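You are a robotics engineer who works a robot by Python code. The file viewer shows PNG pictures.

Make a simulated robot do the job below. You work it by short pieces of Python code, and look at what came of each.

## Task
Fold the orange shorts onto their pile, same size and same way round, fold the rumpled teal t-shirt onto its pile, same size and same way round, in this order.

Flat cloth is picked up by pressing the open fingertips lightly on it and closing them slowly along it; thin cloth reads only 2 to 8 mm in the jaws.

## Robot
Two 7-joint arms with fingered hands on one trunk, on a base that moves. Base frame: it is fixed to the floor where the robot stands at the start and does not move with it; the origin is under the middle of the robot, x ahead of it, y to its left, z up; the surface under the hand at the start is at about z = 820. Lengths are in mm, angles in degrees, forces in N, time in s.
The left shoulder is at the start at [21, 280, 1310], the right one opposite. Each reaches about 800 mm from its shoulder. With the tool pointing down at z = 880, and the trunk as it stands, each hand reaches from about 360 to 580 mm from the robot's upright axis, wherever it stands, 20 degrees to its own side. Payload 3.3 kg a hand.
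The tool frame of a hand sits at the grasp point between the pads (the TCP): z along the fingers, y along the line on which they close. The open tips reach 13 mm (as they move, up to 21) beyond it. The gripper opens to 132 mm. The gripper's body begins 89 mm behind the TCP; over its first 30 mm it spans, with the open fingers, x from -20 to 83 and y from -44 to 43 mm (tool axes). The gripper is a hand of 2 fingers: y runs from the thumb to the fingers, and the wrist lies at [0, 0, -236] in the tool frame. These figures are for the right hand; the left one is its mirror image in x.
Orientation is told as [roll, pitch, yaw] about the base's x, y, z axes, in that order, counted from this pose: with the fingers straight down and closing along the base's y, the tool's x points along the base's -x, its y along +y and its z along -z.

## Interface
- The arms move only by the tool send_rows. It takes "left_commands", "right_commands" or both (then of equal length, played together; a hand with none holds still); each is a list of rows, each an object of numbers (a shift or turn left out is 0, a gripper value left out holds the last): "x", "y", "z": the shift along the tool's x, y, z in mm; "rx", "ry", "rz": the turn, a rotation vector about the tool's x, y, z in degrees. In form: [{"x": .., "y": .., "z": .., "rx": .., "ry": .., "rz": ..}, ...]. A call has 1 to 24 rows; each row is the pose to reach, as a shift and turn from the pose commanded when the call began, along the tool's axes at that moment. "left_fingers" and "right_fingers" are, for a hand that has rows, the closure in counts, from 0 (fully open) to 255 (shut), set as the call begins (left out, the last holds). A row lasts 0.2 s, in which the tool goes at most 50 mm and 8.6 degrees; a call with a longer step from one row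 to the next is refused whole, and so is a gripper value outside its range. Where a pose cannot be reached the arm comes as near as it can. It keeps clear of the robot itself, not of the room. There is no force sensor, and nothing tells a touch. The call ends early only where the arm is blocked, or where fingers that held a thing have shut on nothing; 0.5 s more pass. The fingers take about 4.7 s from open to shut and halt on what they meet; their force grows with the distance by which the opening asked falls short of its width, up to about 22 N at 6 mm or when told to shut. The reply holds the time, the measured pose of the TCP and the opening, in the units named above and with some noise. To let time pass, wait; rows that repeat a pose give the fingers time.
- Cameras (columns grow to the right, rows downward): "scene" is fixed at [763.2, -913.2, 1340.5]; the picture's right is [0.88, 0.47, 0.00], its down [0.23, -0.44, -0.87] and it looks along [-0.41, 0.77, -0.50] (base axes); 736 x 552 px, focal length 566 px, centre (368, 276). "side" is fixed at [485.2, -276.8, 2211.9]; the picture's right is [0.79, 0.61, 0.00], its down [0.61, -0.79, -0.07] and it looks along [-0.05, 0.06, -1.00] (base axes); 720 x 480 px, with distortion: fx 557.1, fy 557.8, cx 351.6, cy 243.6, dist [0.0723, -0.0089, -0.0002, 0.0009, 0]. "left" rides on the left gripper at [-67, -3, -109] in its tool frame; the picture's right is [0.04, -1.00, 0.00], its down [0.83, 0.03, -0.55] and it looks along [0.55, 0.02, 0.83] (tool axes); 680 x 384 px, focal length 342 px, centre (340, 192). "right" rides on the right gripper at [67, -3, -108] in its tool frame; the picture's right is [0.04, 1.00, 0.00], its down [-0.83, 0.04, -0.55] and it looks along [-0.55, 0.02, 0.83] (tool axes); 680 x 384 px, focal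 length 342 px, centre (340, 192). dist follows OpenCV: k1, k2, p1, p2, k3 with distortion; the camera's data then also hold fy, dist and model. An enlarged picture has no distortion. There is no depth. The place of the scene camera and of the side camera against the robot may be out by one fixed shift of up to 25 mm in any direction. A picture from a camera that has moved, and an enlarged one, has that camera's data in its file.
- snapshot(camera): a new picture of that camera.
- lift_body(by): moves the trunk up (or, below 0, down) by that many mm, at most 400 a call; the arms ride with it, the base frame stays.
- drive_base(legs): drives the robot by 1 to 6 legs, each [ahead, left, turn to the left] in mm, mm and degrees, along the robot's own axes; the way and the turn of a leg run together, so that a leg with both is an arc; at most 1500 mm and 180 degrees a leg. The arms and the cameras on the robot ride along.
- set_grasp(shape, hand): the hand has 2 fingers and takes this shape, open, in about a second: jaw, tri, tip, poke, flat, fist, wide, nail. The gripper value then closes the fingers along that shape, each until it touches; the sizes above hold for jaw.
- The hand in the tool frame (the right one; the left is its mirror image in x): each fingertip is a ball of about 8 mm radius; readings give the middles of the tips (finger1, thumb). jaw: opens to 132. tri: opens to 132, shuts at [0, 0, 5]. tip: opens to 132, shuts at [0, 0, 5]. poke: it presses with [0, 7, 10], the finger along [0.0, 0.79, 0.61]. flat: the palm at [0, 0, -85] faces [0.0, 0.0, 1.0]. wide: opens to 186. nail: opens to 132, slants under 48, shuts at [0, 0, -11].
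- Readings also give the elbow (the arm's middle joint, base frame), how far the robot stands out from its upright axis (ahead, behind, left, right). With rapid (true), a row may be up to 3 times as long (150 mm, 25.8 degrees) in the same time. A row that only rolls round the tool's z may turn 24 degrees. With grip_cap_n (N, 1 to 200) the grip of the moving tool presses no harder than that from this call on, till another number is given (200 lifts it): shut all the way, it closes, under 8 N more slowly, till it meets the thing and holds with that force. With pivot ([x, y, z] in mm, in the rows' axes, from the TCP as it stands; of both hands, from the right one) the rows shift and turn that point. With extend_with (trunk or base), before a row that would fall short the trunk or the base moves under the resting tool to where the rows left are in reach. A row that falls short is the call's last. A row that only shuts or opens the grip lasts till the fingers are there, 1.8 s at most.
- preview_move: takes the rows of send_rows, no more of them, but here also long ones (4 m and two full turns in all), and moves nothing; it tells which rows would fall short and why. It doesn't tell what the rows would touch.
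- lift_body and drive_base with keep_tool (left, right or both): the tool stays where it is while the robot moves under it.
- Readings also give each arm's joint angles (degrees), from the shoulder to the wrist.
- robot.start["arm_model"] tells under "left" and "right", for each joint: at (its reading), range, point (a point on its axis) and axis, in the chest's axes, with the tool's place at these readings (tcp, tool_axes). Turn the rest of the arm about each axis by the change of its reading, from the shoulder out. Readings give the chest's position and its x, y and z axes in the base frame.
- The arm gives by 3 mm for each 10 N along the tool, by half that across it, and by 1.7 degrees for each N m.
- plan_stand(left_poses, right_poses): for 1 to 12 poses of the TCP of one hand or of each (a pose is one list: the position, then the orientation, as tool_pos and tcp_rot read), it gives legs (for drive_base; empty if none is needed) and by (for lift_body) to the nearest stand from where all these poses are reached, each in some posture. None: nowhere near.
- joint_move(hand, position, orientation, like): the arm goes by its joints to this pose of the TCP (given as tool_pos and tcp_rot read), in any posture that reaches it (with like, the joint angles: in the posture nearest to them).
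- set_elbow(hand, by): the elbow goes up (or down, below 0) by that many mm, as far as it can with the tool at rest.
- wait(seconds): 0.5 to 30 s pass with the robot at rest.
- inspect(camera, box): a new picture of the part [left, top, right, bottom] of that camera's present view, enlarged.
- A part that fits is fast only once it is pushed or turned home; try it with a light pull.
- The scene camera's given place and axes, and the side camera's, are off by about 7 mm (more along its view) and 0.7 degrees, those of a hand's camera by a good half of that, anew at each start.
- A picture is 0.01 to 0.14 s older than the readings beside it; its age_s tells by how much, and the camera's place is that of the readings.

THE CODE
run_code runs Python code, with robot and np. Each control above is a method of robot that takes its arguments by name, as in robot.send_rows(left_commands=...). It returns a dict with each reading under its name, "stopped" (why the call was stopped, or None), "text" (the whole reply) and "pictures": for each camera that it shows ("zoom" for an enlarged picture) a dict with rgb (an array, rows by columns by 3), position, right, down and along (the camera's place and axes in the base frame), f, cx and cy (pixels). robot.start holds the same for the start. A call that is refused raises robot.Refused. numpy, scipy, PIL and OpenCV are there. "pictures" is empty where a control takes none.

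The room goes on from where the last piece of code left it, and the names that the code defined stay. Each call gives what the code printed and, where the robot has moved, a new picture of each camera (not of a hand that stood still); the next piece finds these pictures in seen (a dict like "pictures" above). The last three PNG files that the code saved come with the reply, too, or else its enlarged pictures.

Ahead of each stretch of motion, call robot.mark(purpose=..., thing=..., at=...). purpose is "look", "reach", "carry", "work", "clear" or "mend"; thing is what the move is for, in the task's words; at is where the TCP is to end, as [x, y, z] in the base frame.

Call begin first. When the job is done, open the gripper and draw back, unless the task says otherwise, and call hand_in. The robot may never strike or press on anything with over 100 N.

Request:
begin()

```text
The code runs in /workdir/runs/start0.
time_s: 0.0
left_tool_pos: [281.8, -38.0, 1113.4]
left_tcp_rot: [0.1, 0.0, 0.1]
left_opening: 132.0
left_shape: jaw
left_fingertips: [[-0.2, 73.6, 4.5], [-1.0, -75.3, 5.7]]
left_joint angles: [115.2, -16.4, -90.0, 87.4, -83.7, 24.0, -74.9]
left_elbow: [267.0, 171.0, 1424.0]
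right_tool_pos: [305.9, -360.9, 1159.1]
right_tcp_rot: [0.1, 0.0, -0.1]
right_opening: 132.0
right_shape: jaw
right_fingertips: [[0.6, 73.8, 4.7], [-0.1, -74.2, 4.9]]
right_joint angles: [-23.7, 133.2, 38.2, 124.2, -70.4, 34.4, 63.7]
right_elbow: [128.0, -480.0, 1495.0]
trunk travel left (down, up): [-591.0, 170.0]
robot x, y, heading: [-0.9, -0.3, -0.0]
stands out: [370.0, 280.0, 340.0, 560.0]
chest position: [5.1, -2.7, 1309.2]
chest axes: [[1.0, 0.0, -0.0087], [0.0, 1.0, 0.0021], [0.0087, -0.0021, 1.0]]
at 0 s; pictures: scene, right, left, side
```

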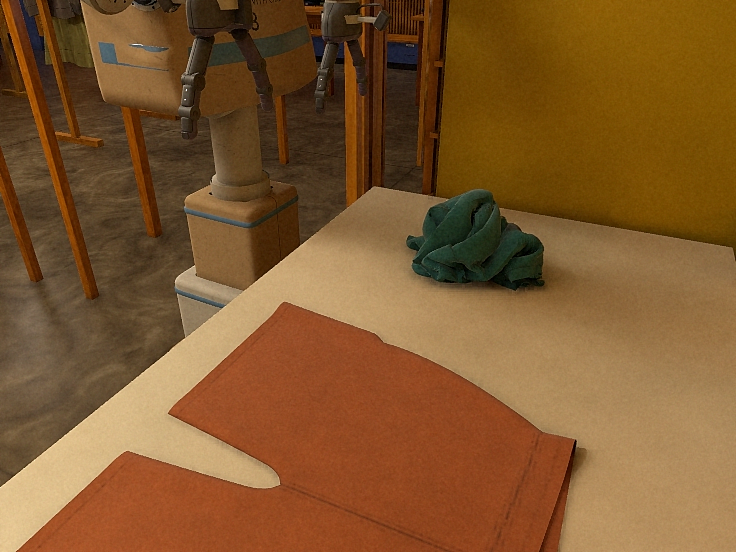

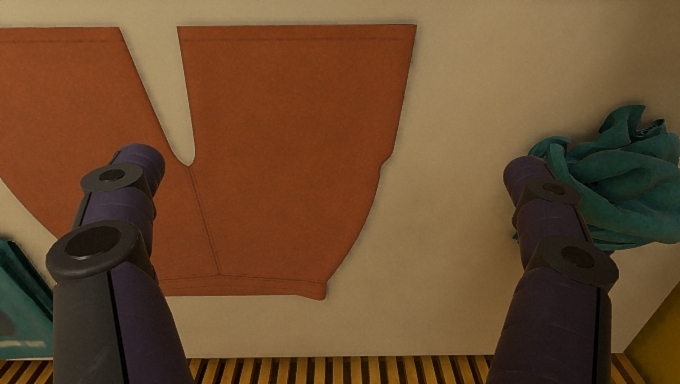

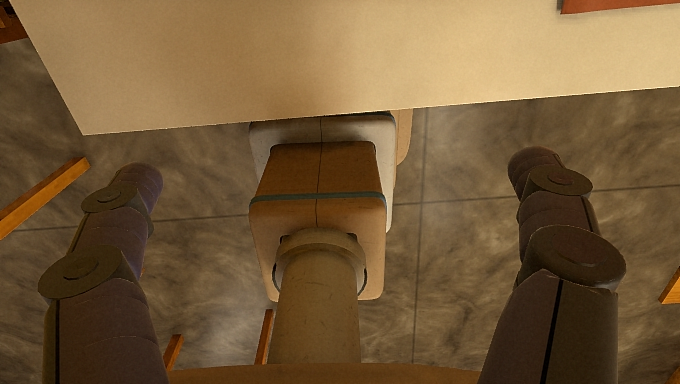

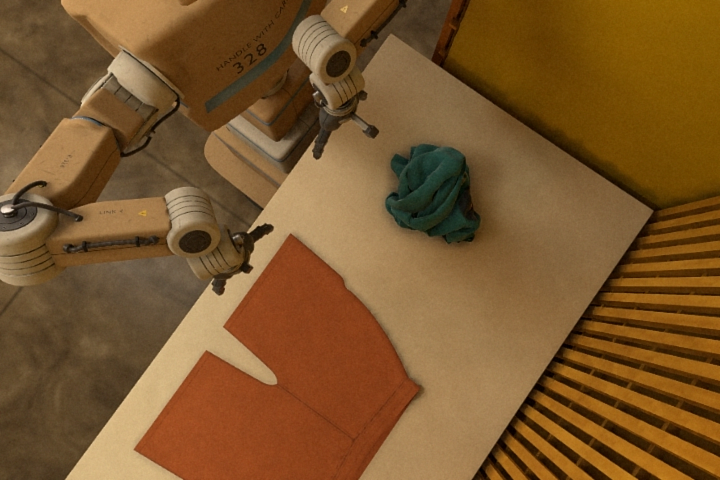

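```python
import numpy as np, cv2, json
from PIL import Image
s=robot.start
print(s.keys())
for k,v in s['pictures'].items():
    print(k,{kk:(vv if kk!='rgb' else vv.shape) for kk,vv in v.items()})
print(s['arm_model'])
print(s['text'])
```

```text
dict_keys(['stopped', 'text', 'time_s', 'left_tool_pos', 'left_tcp_rot', 'left_opening', 'left_shape', 'left_fingertips', 'left_joint angles', 'left_elbow', 'right_tool_pos', 'right_tcp_rot', 'right_opening', 'right_shape', 'right_fingertips', 'right_joint angles', 'right_elbow', 'trunk travel left (down, up)', 'robot x, y, heading', 'stands out', 'chest position', 'chest axes', 'pictures', 'arm_model'])
scene {'position': array([ 763.2, -913.2, 1340.5]), 'right': array([0.8839, 0.4677, 0.    ]), 'down': array([ 0.2334, -0.441 , -0.8666]), 'along': array([-0.4053,  0.766 , -0.499 ]), 'f': 566.4, 'cx': 368.0, 'cy': 276.0, 'age_s': 0.073, 'rgb': (552, 736, 3)}
right {'position': array([ 239.6, -363.3, 1267.5]), 'right': array([-0.0392,  0.9992,  0.0012]), 'down': array([0.8337, 0.032 , 0.5513]), 'along': array([ 0.5509,  0.0227, -0.8343]), 'f': 341.5, 'cx': 340.0, 'cy': 192.0, 'age_s': 0.03, 'rgb': (384, 680, 3)}
left {'position': array([ 348.5,  -40.8, 1222.4]), 'right': array([-0.0406, -0.9992, -0.0016]), 'down': array([-0.8312,  0.0329,  0.5549]), 'along': array([-0.5544,  0.0239, -0.8319]), 'f': 341.5, 'cx': 340.0, 'cy': 192.0, 'age_s': 0.044, 'rgb': (384, 680, 3)}
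side {'position': array([ 485.2, -276.8, 2211.9]), 'right': array([0.7922, 0.6102, 0.    ]), 'down': array([ 0.6085, -0.79  , -0.0747]), 'along': array([-0.0456,  0.0592, -0.9972]), 'f': 557.1, 'cx': 351.6, 'cy': 243.6, 'fy': 557.8, 'dist': array([ 0.0723, -0.0089, -0.0002,  0.0009,  0.    ]), 'model': 'radial', 'age_s': 0.089, 'rgb': (480, 720, 3)}
{'left': {'at': [115.23, -16.35, -89.99, 87.36, -83.73, 23.97, -74.88], 'range': [[-66.0, 170.0], [-23.0, 147.0], [-147.0, 147.0], [2.0, 144.0], [-84.0, 84.0], [-115.0, 115.0], [-172.0, 172.0]], 'point': [[16.1, 216.9, 0.5], [16.1, 282.9, 0.4], [91.8, 258.4, 36.4], [261.3, 174.0, 117.0], [243.7, -25.1, 109.1], [272.2, -32.7, 44.8], [272.8, -32.9, -10.2]], 'axis': [[0.0, -1.0, 0.0021], [-0.429, 0.0019, 0.9033], [-0.8667, 0.2807, -0.4123], [0.429, -0.002, -0.9033], [-0.8775, 0.2363, -0.4173], [0.2599, 0.9656, 0.0003], [-0.0118, 0.0028, 0.9999]], 'slides': [False, False, False, False, False, False, False], 'tcp': [275.0, -33.4, -191.5], 'tool_axes': [[-0.9999, -0.001, -0.0118], [-0.001, 1.0, -0.0029], [0.0118, -0.0028, -0.9999]]}, 'right': {'at': [-23.74, 133.2, 38.21, 124.16, -70.39, 34.44, 63.72], 'range': [[-66.0, 170.0], [-23.0, 147.0], [-147.0, 147.0], [2.0, 144.0], [-84.0, 84.0], [-115.0, 115.0], [-172.0, 172.0]], 'point': [[16.1, -211.4, 1.4], [16.1, -277.5, 1.5], [40.0, -341.1, 56.5], [121.2, -477.4, 187.5], [259.1, -337.4, 149.9], [295.7, -355.3, 92.1], [296.4, -355.5, 37.1]], 'axis': [[0.0, -1.0, 0.0021], [-0.9166, 0.0008, 0.3998], [0.2737, -0.7276, 0.629], [-0.3381, 0.5395, 0.7711], [0.7321, -0.3642, 0.5757], [0.4437, 0.8962, 0.0027], [0.0124, -0.0031, -0.9999]], 'slides': [False, False, False, False, False, False, False], 'tcp': [298.6, -356.0, -144.3], 'tool_axes': [[-0.9999, 0.0011, -0.0124], [0.0011, 1.0, -0.0031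], [0.0124, -0.0031, -0.9999]]}}
time_s: 0.0
left_tool_pos: [281.8, -38.0, 1113.4]
left_tcp_rot: [0.1, 0.0, 0.1]
left_opening: 132.0
left_shape: jaw
left_fingertips: [[-0.2, 73.6, 4.5], [-1.0, -75.3, 5.7]]
left_joint angles: [115.2, -16.4, -90.0, 87.4, -83.7, 24.0, -74.9]
left_elbow: [267.0, 171.0, 1424.0]
right_tool_pos: [305.9, -360.9, 1159.1]
right_tcp_rot: [0.1, 0.0, -0.1]
right_opening: 132.0
right_shape: jaw
right_fingertips: [[0.6, 73.8, 4.7], [-0.1, -74.2, 4.9]]
right_joint angles: [-23.7, 133.2, 38.2, 124.2, -70.4, 34.4, 63.7]
right_elbow: [128.0, -480.0, 1495.0]
trunk travel left (down, up): [-591.0, 170.0]
robot x, y, heading: [-0.9, -0.3, -0.0]
stands out: [370.0, 280.0, 340.0, 560.0]
chest position: [5.1, -2.7, 1309.2]
chest axes: [[1.0, 0.0, -0.0087], [0.0, 1.0, 0.0021], [0.0087, -0.0021, 1.0]]
at 0 s; pictures: none, as the robot has not moved
```

```python
def proj(c,P):
    P=np.asarray(P,float); d=P-c['position']
    z=d@c['along']; x=d@c['right']/z; y=d@c['down']/z
    if c.get('dist') is not None:
        k1,k2,p1,p2,k3=c['dist']; r2=x*x+y*y
        g=1+k1*r2+k2*r2**2+k3*r2**3
        x,y=x*g+2*p1*x*y+p2*(r2+2*x*x), y*g+p1*(r2+2*y*y)+2*p2*x*y
    u=c['cx']+c['f']*x; v=c['cy']+c.get('fy',c['f'])*y
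    return np.stack([np.where(z>0,u,-1e4),np.where(z>0,v,-1e4)],-1)
def ray(c,u,v):
    x=(u-c['cx'])/c['f']; y=(v-c['cy'])/c.get('fy',c['f'])
    if c.get('dist') is not None:
        p=cv2.undistortPoints(np.array([[[x,y]]],float),np.eye(3),np.array(c['dist'],float))[0,0]; x,y=p
    d=c['along']+x*c['right']+y*c['down']; return d/np.linalg.norm(d)
def pix(c,u,v,z=820):
    d=ray(c,u,v); t=(z-c['position'][2])/d[2]; return np.round(c['position']+t*d,1)
def tri(obs):
    A=np.zeros((3,3));b=np.zeros(3)
    for c,u,v in obs:
        d=ray(c,u,v);M=np.eye(3)-np.outer(d,d);A+=M;b+=M@c['position']
    p=np.linalg.solve(A,b)
    return np.round(p,1),[np.round(proj(c,p)-[u,v],1) for c,u,v in obs]
def ortho(c,xr=(150,1150),yr=(-1500,500),z=820,s=1.0,grid=100,name=None,gain=1.3):
    # picture: up = +x, left = +y
    xs=np.arange(xr[1],xr[0],-1/s); ys=np.arange(yr[1],yr[0],-1/s)
    X,Y=np.meshgrid(xs,ys,indexing='ij')
    uv=proj(c,np.stack([X,Y,np.full_like(X,z)],-1)).astype(np.float32)
    im=cv2.remap(np.ascontiguousarray(c['rgb']),uv[...,0],uv[...,1],cv2.INTER_CUBIC)
    im=np.clip(im.astype(float)*gain,0,255).astype(np.uint8)
    if grid:
        ov=im.copy()
        for x in range(int(np.ceil(xr[0]/grid))*grid,int(xr[1])+1,grid):
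            r=int(round((xr[1]-x)*s)); cv2.line(ov,(0,r),(im.shape[1],r),(255,255,255),1)
        for y in range(int(np.ceil(yr[0]/grid))*grid,int(yr[1])+1,grid):
            q=int(round((yr[1]-y)*s)); cv2.line(ov,(q,0),(q,im.shape[0]),(255,255,255),1)
        im=cv2.addWeighted(ov,0.3,im,0.7,0)
        for x in range(int(np.ceil(xr[0]/grid))*grid,int(xr[1])+1,grid):
            r=int(round((xr[1]-x)*s)); cv2.putText(im,str(x),(2,r-2),0,0.4,(255,255,0),1)
        for y in range(int(np.ceil(yr[0]/grid))*grid,int(yr[1])+1,grid):
            q=int(round((yr[1]-y)*s)); cv2.putText(im,str(y),(q+2,12),0,0.4,(255,255,0),1)
    if name: Image.fromarray(im).save(name)
    return im
P0=robot.start['pictures']
ortho(P0['side'],s=0.6,name='o_side.png');ortho(P0['right'],s=0.6,name='o_right.png');ortho(P0['scene'],s=0.6,name='o_scene.png')
for n,(a,b,c) in dict(legLout=((290,234),(416,25),(285,302)),legLin=((223,327),(178,26),(168,413)),legRin=((207,350),(119,27),(127,451)),waistL=((422,388),(325,299),(577,440)),crotch=((276,385),(190,166),(280,485))).items():
    print(n,tri([(P0['side'],*a),(P0['right'],*b),(P0['scene'],*c)]), pix(P0['side'],*a),pix(P0['right'],*b),pix(P0['scene'],*c))
```

```text
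legLout (array([ 284.9, -275.9,  840.2]), [array([-2.4,  1.4]), array([-0.2, -6.7]), array([ 7.2, -1.2])]) [ 284.5 -269.3  820. ] [ 294.1 -270.3  820. ] [ 256.9 -259.   820. ]
legLin (array([ 297.5, -552.1,  832.1]), [array([-1. ,  1.1]), array([-5.2, -6.9]), array([ 8.8, -1.1])]) [ 296.  -550.9  820. ] [ 306.2 -552.7  820. ] [ 277.7 -550.2  820. ]
legRin (array([ 301.3, -620.2,  831.5]), [array([-1.4,  1.6]), array([-5.2, -6.8]), array([10.2, -1.3])]) [ 299.9 -617.9  820. ] [ 310.1 -623.1  820. ] [ 281.7 -620.8  820. ]
waistL (array([ 762.3, -370. ,  841.5]), [array([-2.8, -1. ]), array([ 0.3, -0.4]), array([ 6.6, -0. ])]) [ 773.4 -369.2  820. ] [ 790.1 -370.8  820. ] [ 755.2 -350.4  820. ]
crotch (array([ 485.4, -577.9,  831.5]), [array([-0. , -0.6]), array([-5.2, -3.2]), array([ 7.4, -1.5])]) [ 486.4 -581.4  820. ] [ 497.2 -577.   820. ] [ 473.  -575.9  820. ]
at 0 s; pictures: o_side.png, o_right.png, o_scene.png
```

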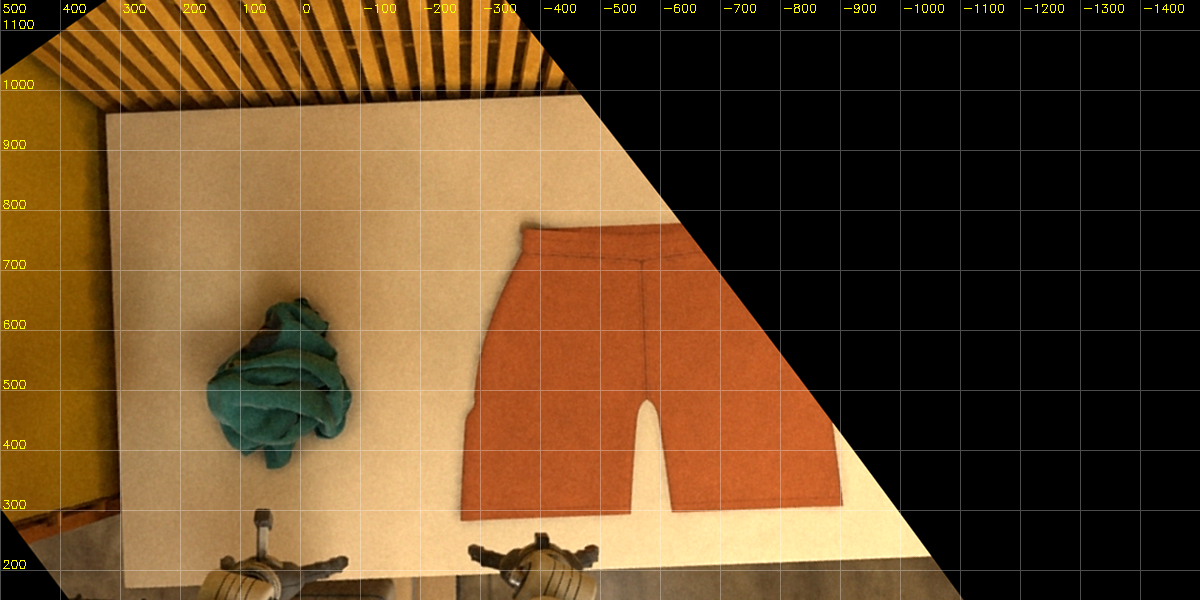

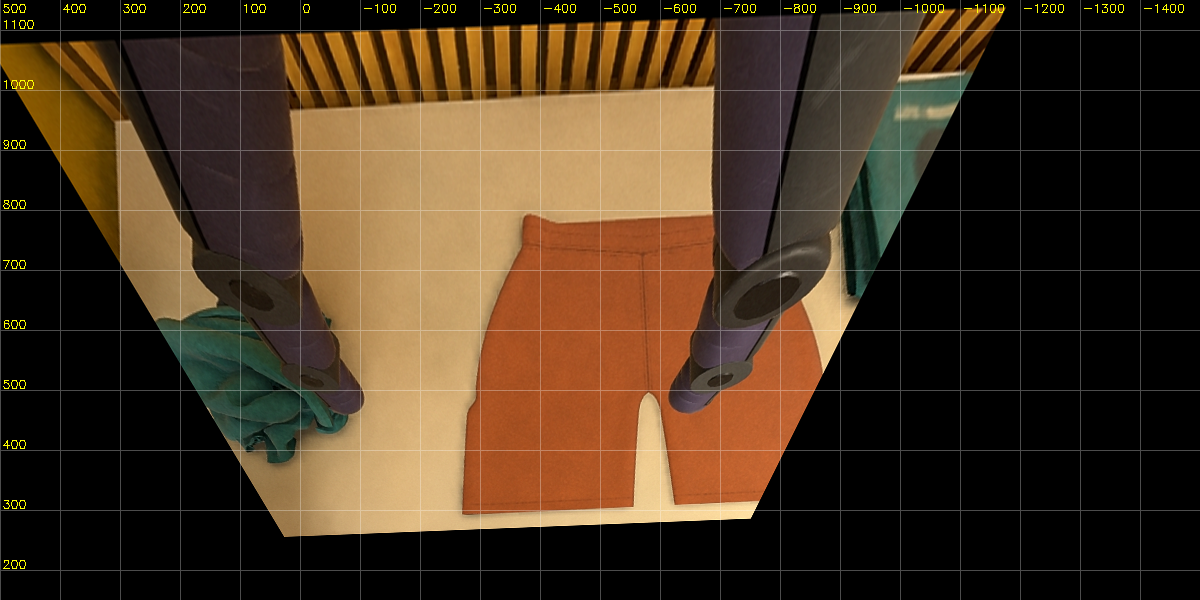

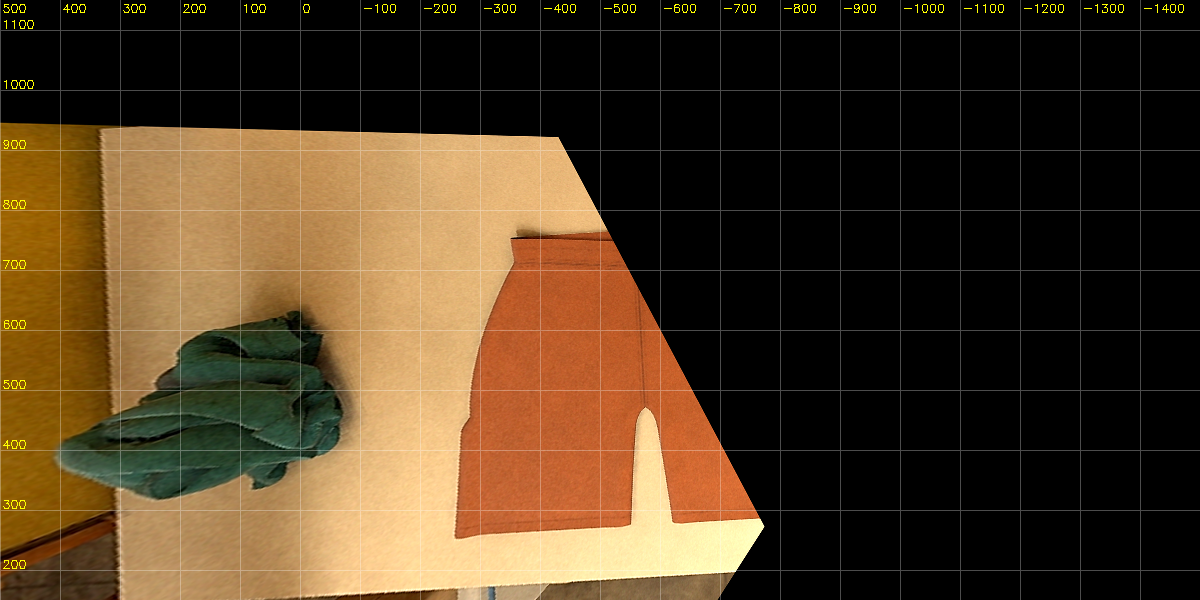

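```python
def save(c,name,gain=1.0):
    Image.fromarray(np.clip(c['rgb'].astype(float)*gain,0,255).astype(np.uint8)).save(name)
def zoom(cam,box,name,gain=1.3):
    r=robot.inspect(camera=cam,box=list(box)); c=r['pictures']['zoom']; save(c,name,gain); return c
z1=zoom('scene',[390,170,570,305],'a.png',1.8)
z2=zoom('side',[360,125,540,255],'b.png',1.8)
z3=zoom('scene',[0,0,400,400],'c.png',1.5)
print(z1['rgb'].shape,z2['rgb'].shape)
for p in [(91,297),(35,280),(153,236),(100,145),(283,163)]: print(pix(P0['scene'],*p,z=0))
for p in [(88,160),(268,310),(178,336),(662,300)]: print(pix(P0['left'],*p,z=0))
```

```text
(552, 736, 3) (482, 720, 3)
[-1328.9   401.5     0. ]
[-1687.1   381.6     0. ]
[-1555.6   984.      0. ]
[-3176.6  1990.3     0. ]
[-1639.5  2308.7     0. ]
[-269.9 1009.1    0. ]
[-1243.1   429.1     0. ]
[-1464.4  1006.8     0. ]
[-1241.1 -1727.5     0. ]
at 0 s; pictures: a.png, b.png, c.png
```

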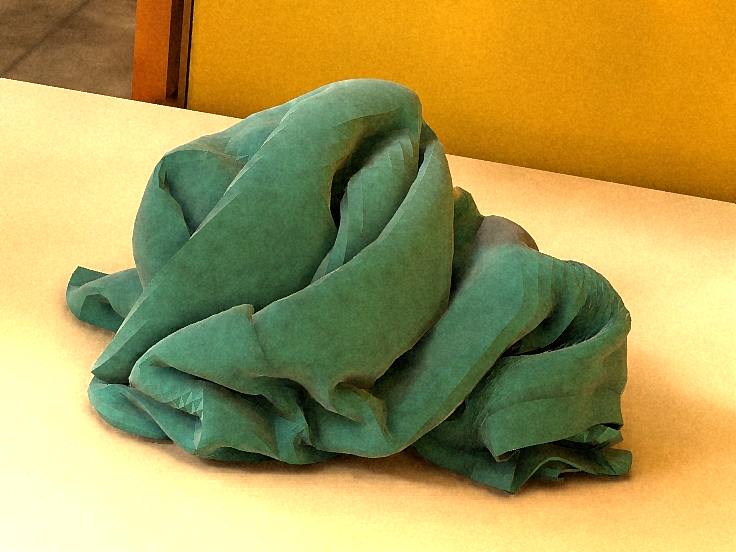

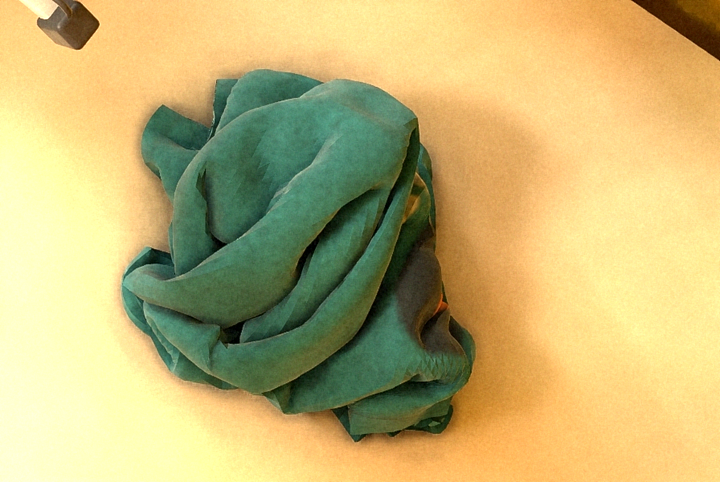

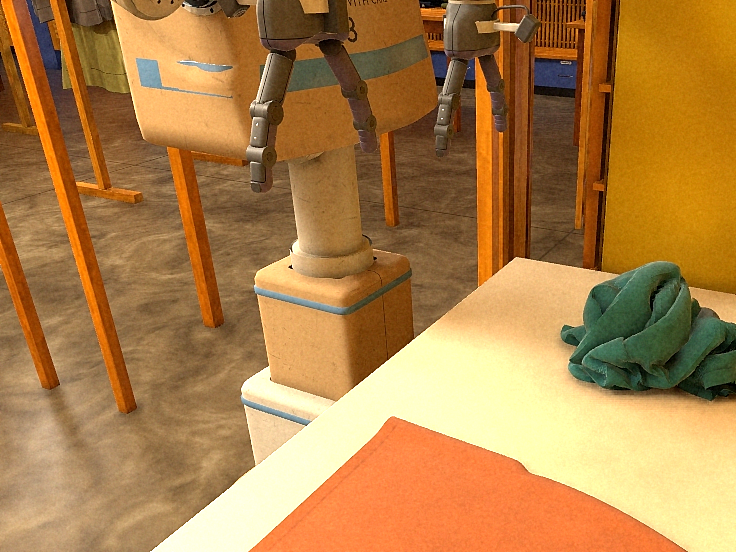

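```python
from scipy.spatial.transform import Rotation as Rot, Slerp
R0=np.diag([-1.,1,-1])
def rpy2R(r): return Rot.from_euler('xyz',r,degrees=True).as_matrix()@R0
def R2rpy(R): return Rot.from_matrix(R@R0.T).as_euler('xyz',degrees=True)
ST=dict(robot.start)
def upd(r):
    global ST
    ST.update({k:v for k,v in r.items() if k!='pictures'}); return r
def show(r=None):
    r=ST
    for h in('left','right'):
        print(h,r[h+'_tool_pos'],r[h+'_tcp_rot'],'open',r[h+'_opening'],'q',r[h+'_joint angles'],'elb',r[h+'_elbow'])
    print('base',r['robot x, y, heading'],'chest',r['chest position'],'travel',r['trunk travel left (down, up)'],'t',r['time_s'],'stopped',r['stopped'])
robot.mark(purpose='reach',thing='orange shorts',at=[340,-930,1159])
r=upd(robot.drive_base(legs=[[12,-600,2.3]]))
print(r['text'])
```

```text
time_s: 4.2
left_tool_pos: [304.5, -637.4, 1113.2]
left_tcp_rot: [0.2, 0.1, 1.9]
left_opening: 132.0
left_shape: jaw
left_fingertips: [[-0.2, 73.6, 4.5], [-1.0, -75.3, 5.7]]
left_joint angles: [115.2, -16.5, -90.1, 87.2, -83.8, 24.1, -75.0]
left_elbow: [283.0, -429.0, 1424.0]
right_tool_pos: [339.3, -959.4, 1158.9]
right_tcp_rot: [0.2, 0.0, 1.8]
right_opening: 132.0
right_shape: jaw
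right_fingertips: [[0.6, 73.8, 4.7], [-0.1, -74.2, 4.9]]
right_joint angles: [-23.8, 133.2, 38.2, 124.1, -70.4, 34.5, 63.6]
right_elbow: [165.0, -1084.0, 1494.0]
trunk travel left (down, up): [-591.0, 170.0]
robot x, y, heading: [18.7, -612.8, 1.6]
stands out: [370.0, 280.0, 340.0, 560.0]
chest position: [27.0, -611.0, 1309.2]
chest axes: [[0.9994, 0.0323, -0.0087], [-0.0322, 0.9995, 0.0025], [0.0088, -0.0022, 1.0]]
at 4 s; pictures: scene, right, left, side
```

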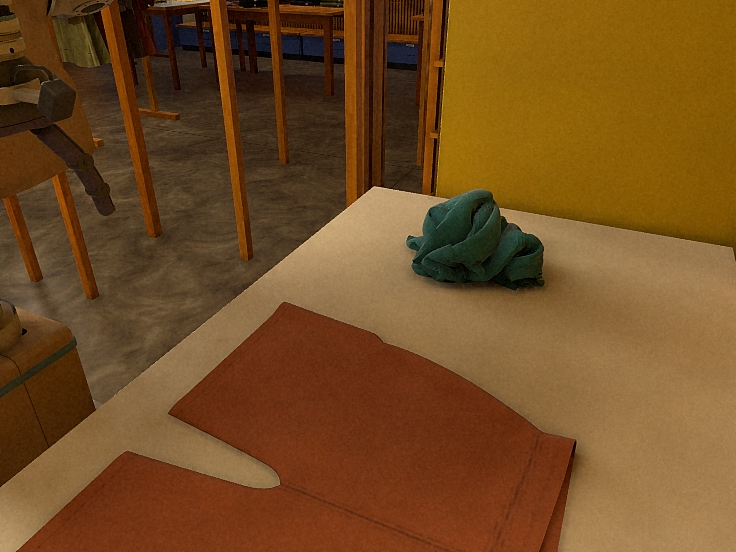

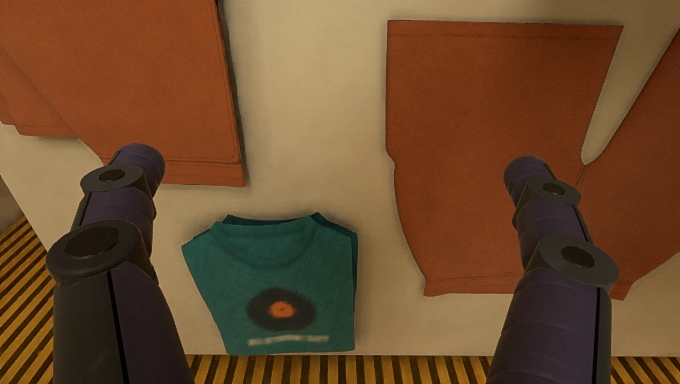

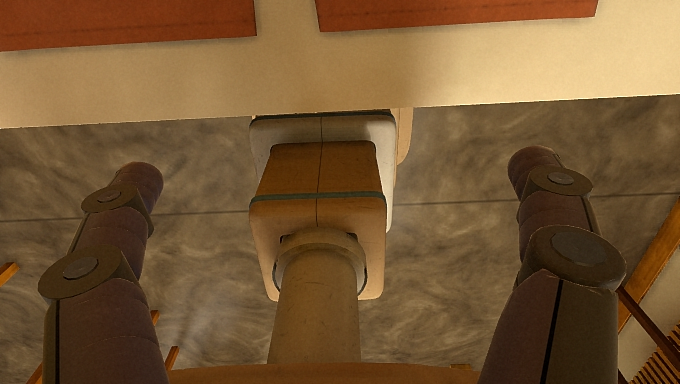

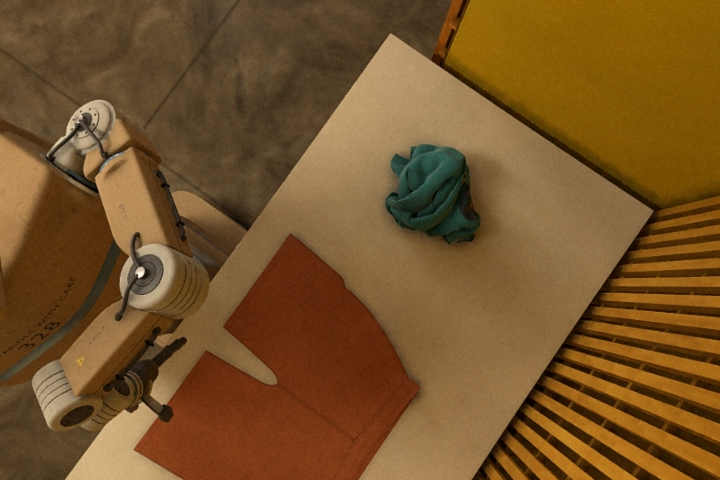

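```python
P1=dict(seen)
ortho(P1['right'],xr=(200,1100),yr=(-1700,-450),s=0.9,z=820,name='a.png')
z1=zoom('right',[0,0,340,200],'b.png',1.5)
z2=zoom('right',[140,195,440,365],'c.png',1.7)
ZS1,ZT1=z1,z2
print({k:v for k,v in P1['right'].items() if k!='rgb'})
```

```text
{'position': array([ 273.2, -964.1, 1267.3]), 'right': array([-0.0706,  0.9975,  0.0031]), 'down': array([0.8327, 0.0572, 0.5509]), 'along': array([ 0.5493,  0.0415, -0.8346]), 'f': 341.5, 'cx': 340.0, 'cy': 192.0, 'age_s': 0.05}
at 4 s; pictures: a.png, b.png, c.png
```

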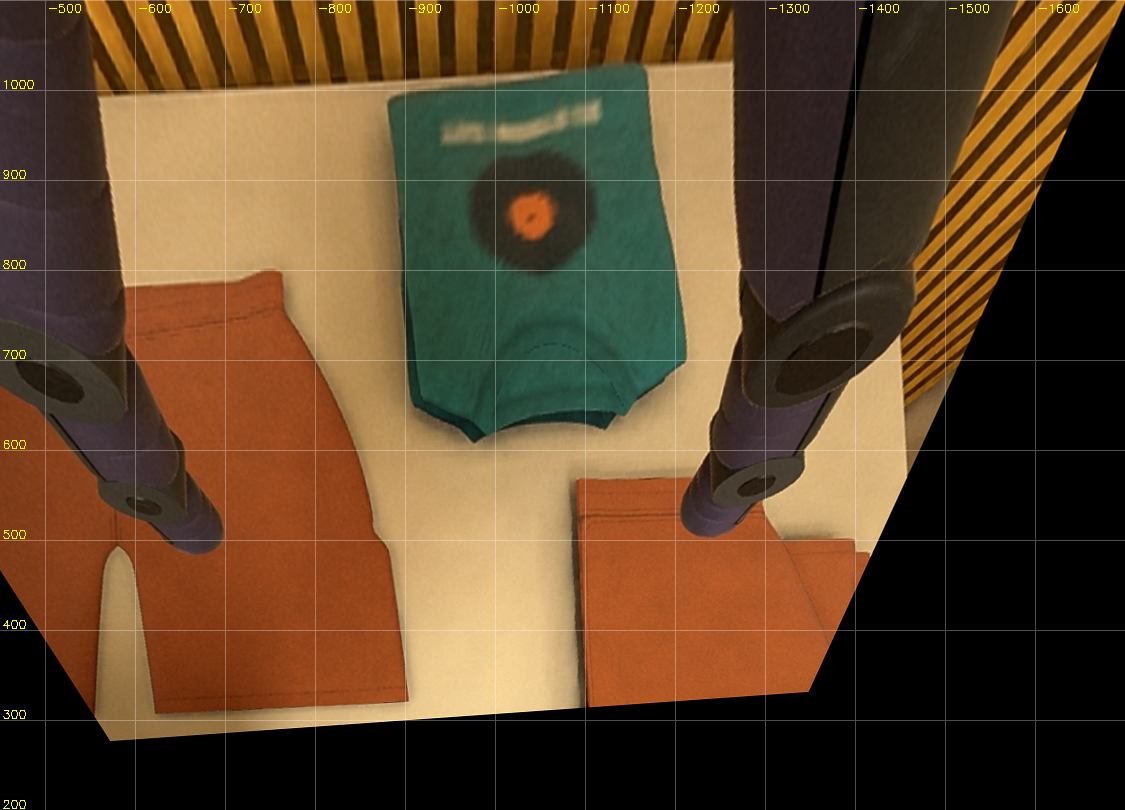

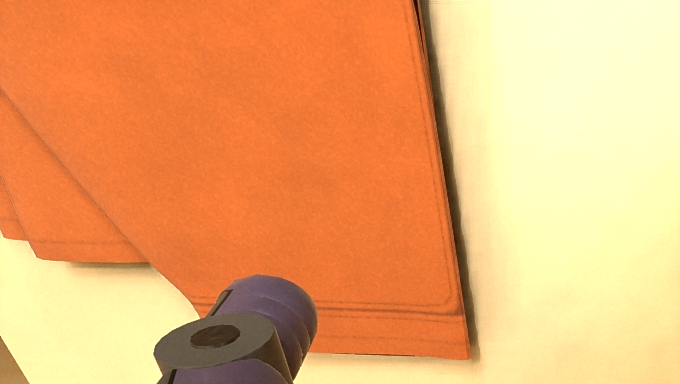

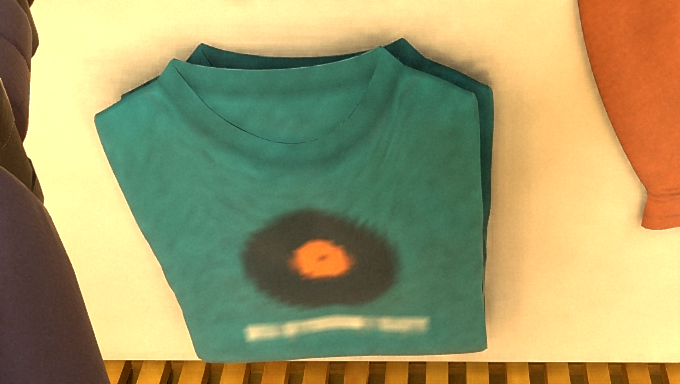

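```python
def crop(c,u,v,h=12,k=12):
    im=np.ascontiguousarray(c['rgb']); M=np.array([[k,0,-k*(u-h)],[0,k,-k*(v-h)]],float)
    o=cv2.warpAffine(im,M,(2*h*k,2*h*k),flags=cv2.INTER_CUBIC); o=np.clip(o*1.4,0,255).astype(np.uint8)
    cv2.drawMarker(o,(h*k,h*k),(0,255,255),cv2.MARKER_CROSS,20,1); return o
L=[(P0['right'],119,27),(P1['right'],623,26),(P0['right'],190,166),(P1['right'],586,164),(P0['right'],219,274),(P1['right'],386,21)]
Image.fromarray(np.vstack([np.hstack([crop(*l) for l in L[:3]]),np.hstack([crop(*l) for l in L[3:]])])).save('a.png')
print(tri([L[0],L[1]]),tri([L[2],L[3]]))
# table near edge, left camera
for P in (P0,P1):
    print([pix(P['left'],*p) for p in ([(83,135),(400,109),(679,86)] if P is P0 else [(0,127),(400,108),(679,94)])])
print(tri([(P0['left'],560,14),(P0['side'],290,234)]))
print(tri([(P1['left'],319,31),(P1['right'],623,26)]), tri([(P1['left'],595,16),(P1['right'],386,21)]),tri([(P1['left'],257,37),(P0['right'],178,26)]))
# column corners
print('col',tri([(P0['left'],270,144),(P0['scene'],297,188)]),tri([(P0['left'],374,142),(P0['scene'],243,219)]))
```

```text
(array([ 309. , -622.7,  820.6]), [array([-0.2, -0.8]), array([-0.3,  0.8])]) (array([ 495.4, -577.1,  818.9]), [array([-0. , -1.4]), array([-0.1,  1.4])])
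[array([180.7, 294.9, 820. ]), array([ 198.9, -107.2,  820. ]), array([ 213.8, -432.2,  820. ])]
[array([ 203.9, -206.5,  820. ]), array([ 225.1, -708.5,  820. ]), array([  239.9, -1037.2,   820. ])]
(array([ 290.2, -269.2,  821. ]), [array([-1.1,  5.9]), array([1.8, 1.3])])
(array([ 309.4, -612.8,  807.4]), [array([-0.1,  0.2]), array([-0.2,  0.1])]) (array([ 323.1, -904.8,  819.3]), [array([-0.2,  0.3]), array([-0.1,  0.3])]) (array([ 306.2, -548.5,  828.6]), [array([0.7, 1.2]), array([0.8, 1.2])])
col (array([151.6,  20.8, 899. ]), [array([22.3, 35.6]), array([21.4,  5.7])]) (array([ 116.7, -101.5,  858.9]), [array([22.2, 41.2]), array([28.4, 10.9])])
at 4 s; pictures: a.png
```

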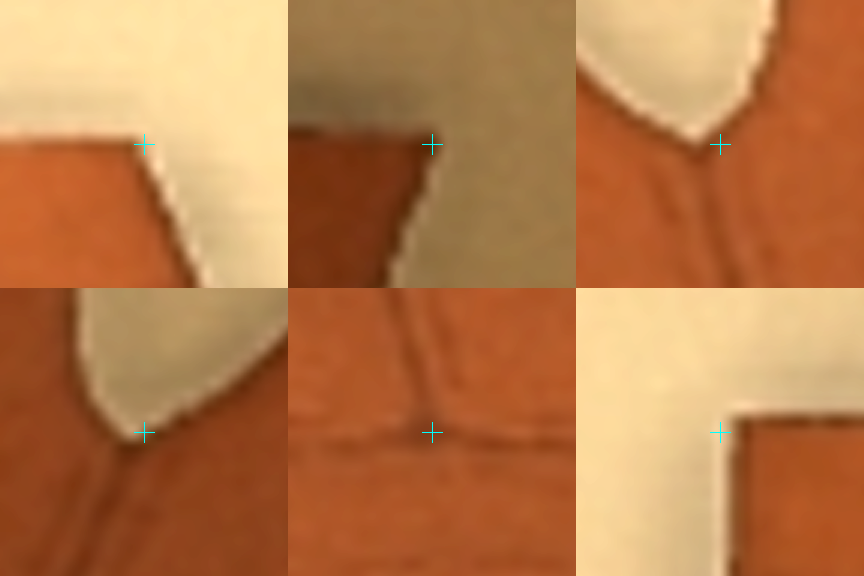

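```python
from scipy.optimize import least_squares
AM=robot.start['arm_model']
def rv(a,t):
    K=np.array([[0,-a[2],a[1]],[a[2],0,-a[0]],[-a[1],a[0],0]]); return np.eye(3)+np.sin(t)*K+(1-np.cos(t))*K@K
for h in AM:
    m=AM[h]; m['A']=np.array(m['axis']);m['A']/=np.linalg.norm(m['A'],axis=1)[:,None]; m['P']=np.array(m['point']); m['q0']=np.array(m['at'])
    T=np.array(m['tool_axes']).T; u,_,vt=np.linalg.svd(T); m['T']=u@vt
def fk(h,q,full=False):
    m=AM[h]; R=np.eye(3); t=np.zeros(3); pts=[];ax=[]
    for i in range(7):
        pts.append(R@m['P'][i]+t); ax.append(R@m['A'][i])
        Ri=rv(m['A'][i],np.radians(q[i]-m['q0'][i])); ti=m['P'][i]-Ri@m['P'][i]
        t=R@ti+t; R=R@Ri
    p=R@np.array(m['tcp'])+t; Rt=R@m['T']
    return (p,Rt,np.array(pts),np.array(ax)) if full else (p,Rt)
def chest(x=None,y=None,hd=None,z=None):
    if x is None: return np.array(ST['chest position']),np.array(ST['chest axes']).T
    Rz=Rot.from_euler('z',hd,degrees=True).as_matrix()
    return np.array([x,y,z])+Rz@np.array([6,-2.4,0]),Rz@Rot.from_euler('y',0.5,degrees=True).as_matrix()
def ik(h,p,R,q0,C=None,it=60,mg=3):
    cp,cR=C if C is not None else chest()
    pl=cR.T@(np.array(p,float)-cp); Rl=cR.T@R
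    lo=np.array(AM[h]['range'])[:,0]+mg; hi=np.array(AM[h]['range'])[:,1]-mg
    q=np.clip(np.array(q0,float),lo,hi)
    for k in range(it):
        a,b,pts,ax=fk(h,q,True)
        e=np.r_[pl-a,300*Rot.from_matrix(Rl@b.T).as_rotvec()]
        if np.linalg.norm(e)<0.3: break
        J=np.vstack([np.cross(ax,a-pts).T,300*ax.T])
        act=np.ones(7,bool)
        for _ in range(3):
            Ja=J*act; dq=np.degrees(Ja.T@np.linalg.solve(Ja@Ja.T+(100+0.02*e@e)*np.eye(6),e))
            bad=((q<=lo+1e-6)&(dq<0))|((q>=hi-1e-6)&(dq>0))
            if not (bad&act).any(): break
            act&=~bad
        s=max(1,np.abs(dq).max()/15); q=np.clip(q+dq/s,lo,hi)
    return q,np.linalg.norm(e[:3]),np.degrees(np.linalg.norm(e[3:])/300)
rng=np.random.default_rng(0)
def iks(h,p,R,C=None,n=12):
    r=np.array(AM[h]['range']); out=[]
    for i in range(n):
        q,e1,e2=ik(h,p,R,rng.uniform(r[:,0],r[:,1])*0.7+0.3*r.mean(1),C)
        out.append((e1+5*e2,q))
    out.sort(key=lambda a:a[0]); return out
for h in('left','right'):
    cp,cR=chest(); p,R,pts,ax=fk(h,ST[h+'_joint angles'],True); print(cp+cR@p,R2rpy(cR@R),ST[h+'_tool_pos'],ST[h+'_tcp_rot'])
    for q in ([0]*7,[90,0,0,0,0,0,0],[0,0,0,90,0,0,0],[0,90,0,0,0,0,0]):
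        p,R,pts,ax=fk(h,q,True); print(q,np.round(p),np.round(R2rpy(R)),np.round(pts).tolist(),np.round(ax,2).tolist() if not any(q) else '')
```

```text
[ 300.81150509 -634.82170124 1114.5957541 ] [ 0.1667884  -0.0692825   1.86729638] [304.5, -637.4, 1113.2] [0.2, 0.1, 1.9]
[0, 0, 0, 0, 0, 0, 0] [  19.  281. -796.] [  0.  -0. -90.] [[16.0, 217.0, 0.0], [16.0, 283.0, 0.0], [16.0, 283.0, -87.0], [45.0, 282.0, -291.0], [18.0, 282.0, -489.0], [18.0, 282.0, -560.0], [18.0, 282.0, -615.0]] [[0.0, -1.0, 0.0], [1.0, 0.0, 0.0], [-0.0, 0.0, 1.0], [-0.0, -1.0, 0.0], [1.0, -0.0, 0.0], [-0.0, -1.0, 0.0], [-0.0, 0.0, 1.0]]
[90, 0, 0, 0, 0, 0, 0] [812. 283.   3.] [ 90.  -0. -90.] [[16.0, 217.0, 0.0], [16.0, 283.0, 0.0], [103.0, 283.0, 1.0], [307.0, 283.0, 30.0], [505.0, 283.0, 2.0], [576.0, 283.0, 2.0], [631.0, 283.0, 2.0]] 
[0, 0, 0, 90, 0, 0, 0] [ 551.  282. -317.] [ 90.  -0. -90.] [[16.0, 217.0, 0.0], [16.0, 283.0, 0.0], [16.0, 283.0, -87.0], [45.0, 282.0, -291.0], [243.0, 282.0, -318.0], [314.0, 282.0, -318.0], [369.0, 282.0, -318.0]] 
[0, 90, 0, 0, 0, 0, 0] [  16. 1079.   -2.] [ 53.  90. -37.] [[16.0, 217.0, 0.0], [16.0, 283.0, 0.0], [16.0, 370.0, 0.0], [44.0, 574.0, -0.0], [16.0, 772.0, -1.0], [16.0, 843.0, -1.0], [16.0, 898.0, -1.0]] 
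[ 335.4754001  -956.85988902 1161.22560328] [ 9.14581835e-04 -1.18749419e-01  1.84661516e+00] [339.3, -959.4, 1158.9] [0.2, 0.0, 1.8]
[0, 0, 0, 0, 0, 0, 0] [  18. -279. -795.] [  0.  -0. -90.] [[16.0, -211.0, 1.0], [16.0, -277.0, 2.0], [16.0, -278.0, -86.0], [45.0, -278.0, -290.0], [17.0, -279.0, -488.0], [18.0, -279.0, -558.0], [18.0, -279.0, -613.0]] [[0.0, -1.0, 0.0], [-1.0, -0.0, -0.0], [0.0, -0.0, -1.0], [-0.0, -1.0, 0.0], [-1.0, 0.0, -0.0], [-0.0, -1.0, 0.0], [0.0, -0.0, -1.0]]
[90, 0, 0, 0, 0, 0, 0] [ 813. -277.    4.] [ 90.  -0. -90.] [[16.0, -211.0, 1.0], [16.0, -277.0, 2.0], [104.0, -278.0, 2.0], [307.0, -277.0, 31.0], [505.0, -277.0, 3.0], [576.0, -278.0, 3.0], [631.0, -278.0, 3.0]] 
[0, 0, 0, 90, 0, 0, 0] [ 550. -278. -316.] [ 90.  -0. -90.] [[16.0, -211.0, 1.0], [16.0, -277.0, 2.0], [16.0, -278.0, -86.0], [45.0, -278.0, -290.0], [243.0, -278.0, -317.0], [314.0, -278.0, -317.0], [369.0, -278.0, -317.0]] 
[0, 90, 0, 0, 0, 0, 0] [   16. -1074.     3.] [124. -90. 146.] [[16.0, -211.0, 1.0], [16.0, -277.0, 2.0], [16.0, -365.0, 2.0], [44.0, -569.0, 2.0], [16.0, -767.0, 3.0], [16.0, -837.0, 3.0], [16.0, -892.0, 3.0]]
at 4 s; pictures: none, as the robot has not moved
```

```python
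print('mid box',tri([(P0['left'],251,201),(P0['scene'],297,192)]),tri([(P0['left'],386,197),(P0['scene'],245,222)]))
for z in (500,550,600,650): print(z,pix(P0['left'],250,124,z),pix(P0['left'],395,117,z),pix(P0['scene'],176,282,z))
print('chest',tri([(P0['scene'],193,122),(P0['side'],210,131)]))
print([pix(P0['left'],340,362,z) for z in (1050,1080,1100,1130)])
zoom('scene',[0,0,300,450],'a.png',1.8)
zoom('side',[0,60,330,460],'b.png',1.5)
zoom('scene',[480,390,640,552],'c.png',1.5)
```

```text
mid box (array([ 74.9,  82. , 858.4]), [array([ 6.1, 13. ]), array([7.8, 3.7])]) (array([ 69.2, -98.2, 852.8]), [array([ 5.3, 13.7]), array([8.5, 5.3])])
500 [ 58.5 174.5 500. ] [  62. -150.  500.] [-398.6   83.8  500. ]
550 [ 78.5 159.6 550. ] [  81.8 -142.5  550. ] [-329.5   24.5  550. ]
600 [ 98.6 144.7 600. ] [ 101.6 -134.9  600. ] [-260.4  -34.8  600. ]
650 [118.7 129.8 650. ] [ 121.5 -127.3  650. ] [-191.3  -94.2  650. ]
chest (array([  61.9, -206.8, 1089.6]), [array([2.5, 0.4]), array([-2., -0.])])
[array([  48.1,  -28.3, 1050. ]), array([ 100.4,  -30.5, 1080. ]), array([ 135.2,  -31.9, 1100. ]), array([ 187.5,  -34.1, 1130. ])]
at 4 s; pictures: a.png, b.png, c.png
```

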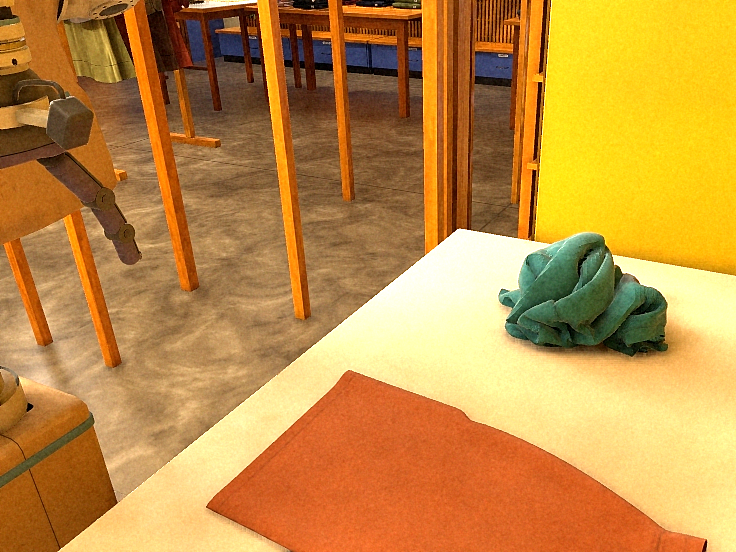

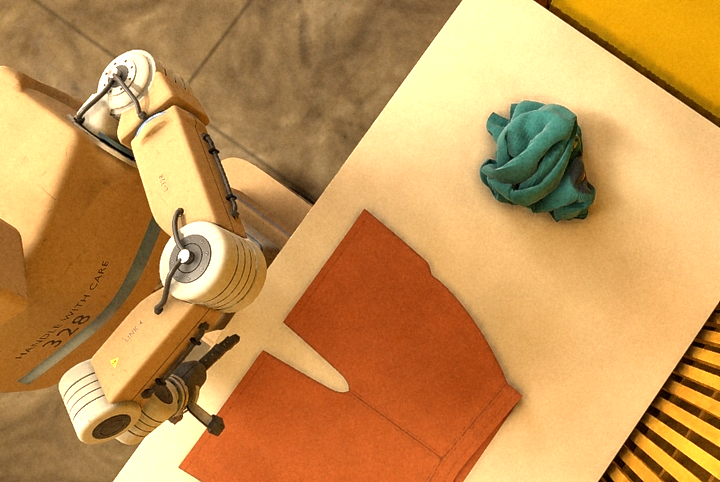

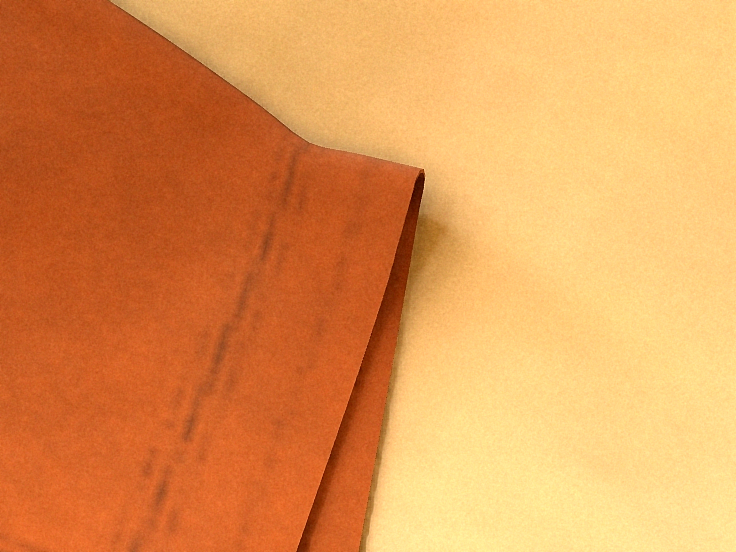

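```python
def crop(c,u,v,h=10,k=8,g=1.5,t=''):
    im=np.ascontiguousarray(c['rgb']); M=np.array([[k,0,-k*(u-h)],[0,k,-k*(v-h)]],float)
    o=cv2.warpAffine(im,M,(2*h*k,2*h*k),flags=cv2.INTER_CUBIC); o=np.clip(o*g,0,255).astype(np.uint8)
    cv2.drawMarker(o,(h*k,h*k),(0,255,255),cv2.MARKER_CROSS,14,1); cv2.putText(o,t,(2,12),0,0.4,(0,0,255),1); return o
def sheet(L,name,n=7,**k):
    ims=[crop(l[0],l[1],l[2],t=str(i),**k) for i,l in enumerate(L)]
    while len(ims)%n: ims.append(ims[0]*0)
    Image.fromarray(np.vstack([np.hstack(ims[i:i+n]) for i in range(0,len(ims),n)])).save(name)
OB=[('Lout',P0,'right',416,24.5),('Lout',P0,'side',290,234),('Lout',P0,'scene',284,302),('Lout',P0,'left',560,14),
('Lin',P0,'right',177.5,26),('Lin',P0,'side',223,327),('Lin',P0,'scene',168,413),('Lin',P1,'left',257,37),
('Rin',P0,'right',118.5,26.7),('Rin',P1,'right',623.5,25),('Rin',P0,'side',207,350),('Rin',P0,'scene',127,451),('Rin',P1,'left',319,31),
('Rout',P1,'right',387,20),('Rout',P1,'left',595,16),('Rout',P0,'side',135,450),
('cr',P0,'right',188.3,165.8),('cr',P1,'right',585,164.8),('cr',P0,'side',276,385),('cr',P0,'scene',280,485),
('wc',P0,'right',219,274.5),('wc',P0,'side',354,440),
('T1',P0,'side',391,33),('T1',P0,'scene',375,186),('T1',P0,'left',83,135),
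('T2',P0,'side',654,211),('T2',P0,'scene',733,247),
('wL',P0,'side',422,388),('wL',P0,'scene',576.5,440),('wL',P0,'right',325,299)]
sheet([(o[1][o[2]],o[3],o[4]) for o in OB],'a.png')
def tips(S,h):
    R=rpy2R(S[h+'_tcp_rot']); return [np.array(S[h+'_tool_pos'])+R@np.array(t) for t in S[h+'_fingertips']]
L=[]
for h in('left','right'):
    for t in tips(robot.start,h):
        for cam in('scene','side',h):
            uv=proj(P0[cam],t); L.append((P0[cam],*uv)); print(len(L)-1,h,cam,np.round(t),np.round(uv,1))
sheet(L,'b.png',n=6,h=30,k=3,g=2.2)
```

```text
0 left scene [ 282.   36. 1109.] [378.   95.7]
1 left side [ 282.   36. 1109.] [366.3 100.4]
2 left left [ 282.   36. 1109.] [151.5 179.1]
3 left scene [ 283. -113. 1108.] [337.1 114.7]
4 left side [ 283. -113. 1108.] [321.5 158.9]
5 left left [ 283. -113. 1108.] [537.5 161.6]
6 right scene [ 305. -287. 1155.] [284.5 110.3]
7 right side [ 305. -287. 1155.] [273.5 231.9]
8 right right [ 305. -287. 1155.] [529.6 179.2]
9 right scene [ 306. -435. 1154.] [209.3 138.9]
10 right side [ 306. -435. 1154.] [225. 294.]
11 right right [ 306. -435. 1154.] [143.6 166.7]
at 4 s; pictures: a.png, b.png
```

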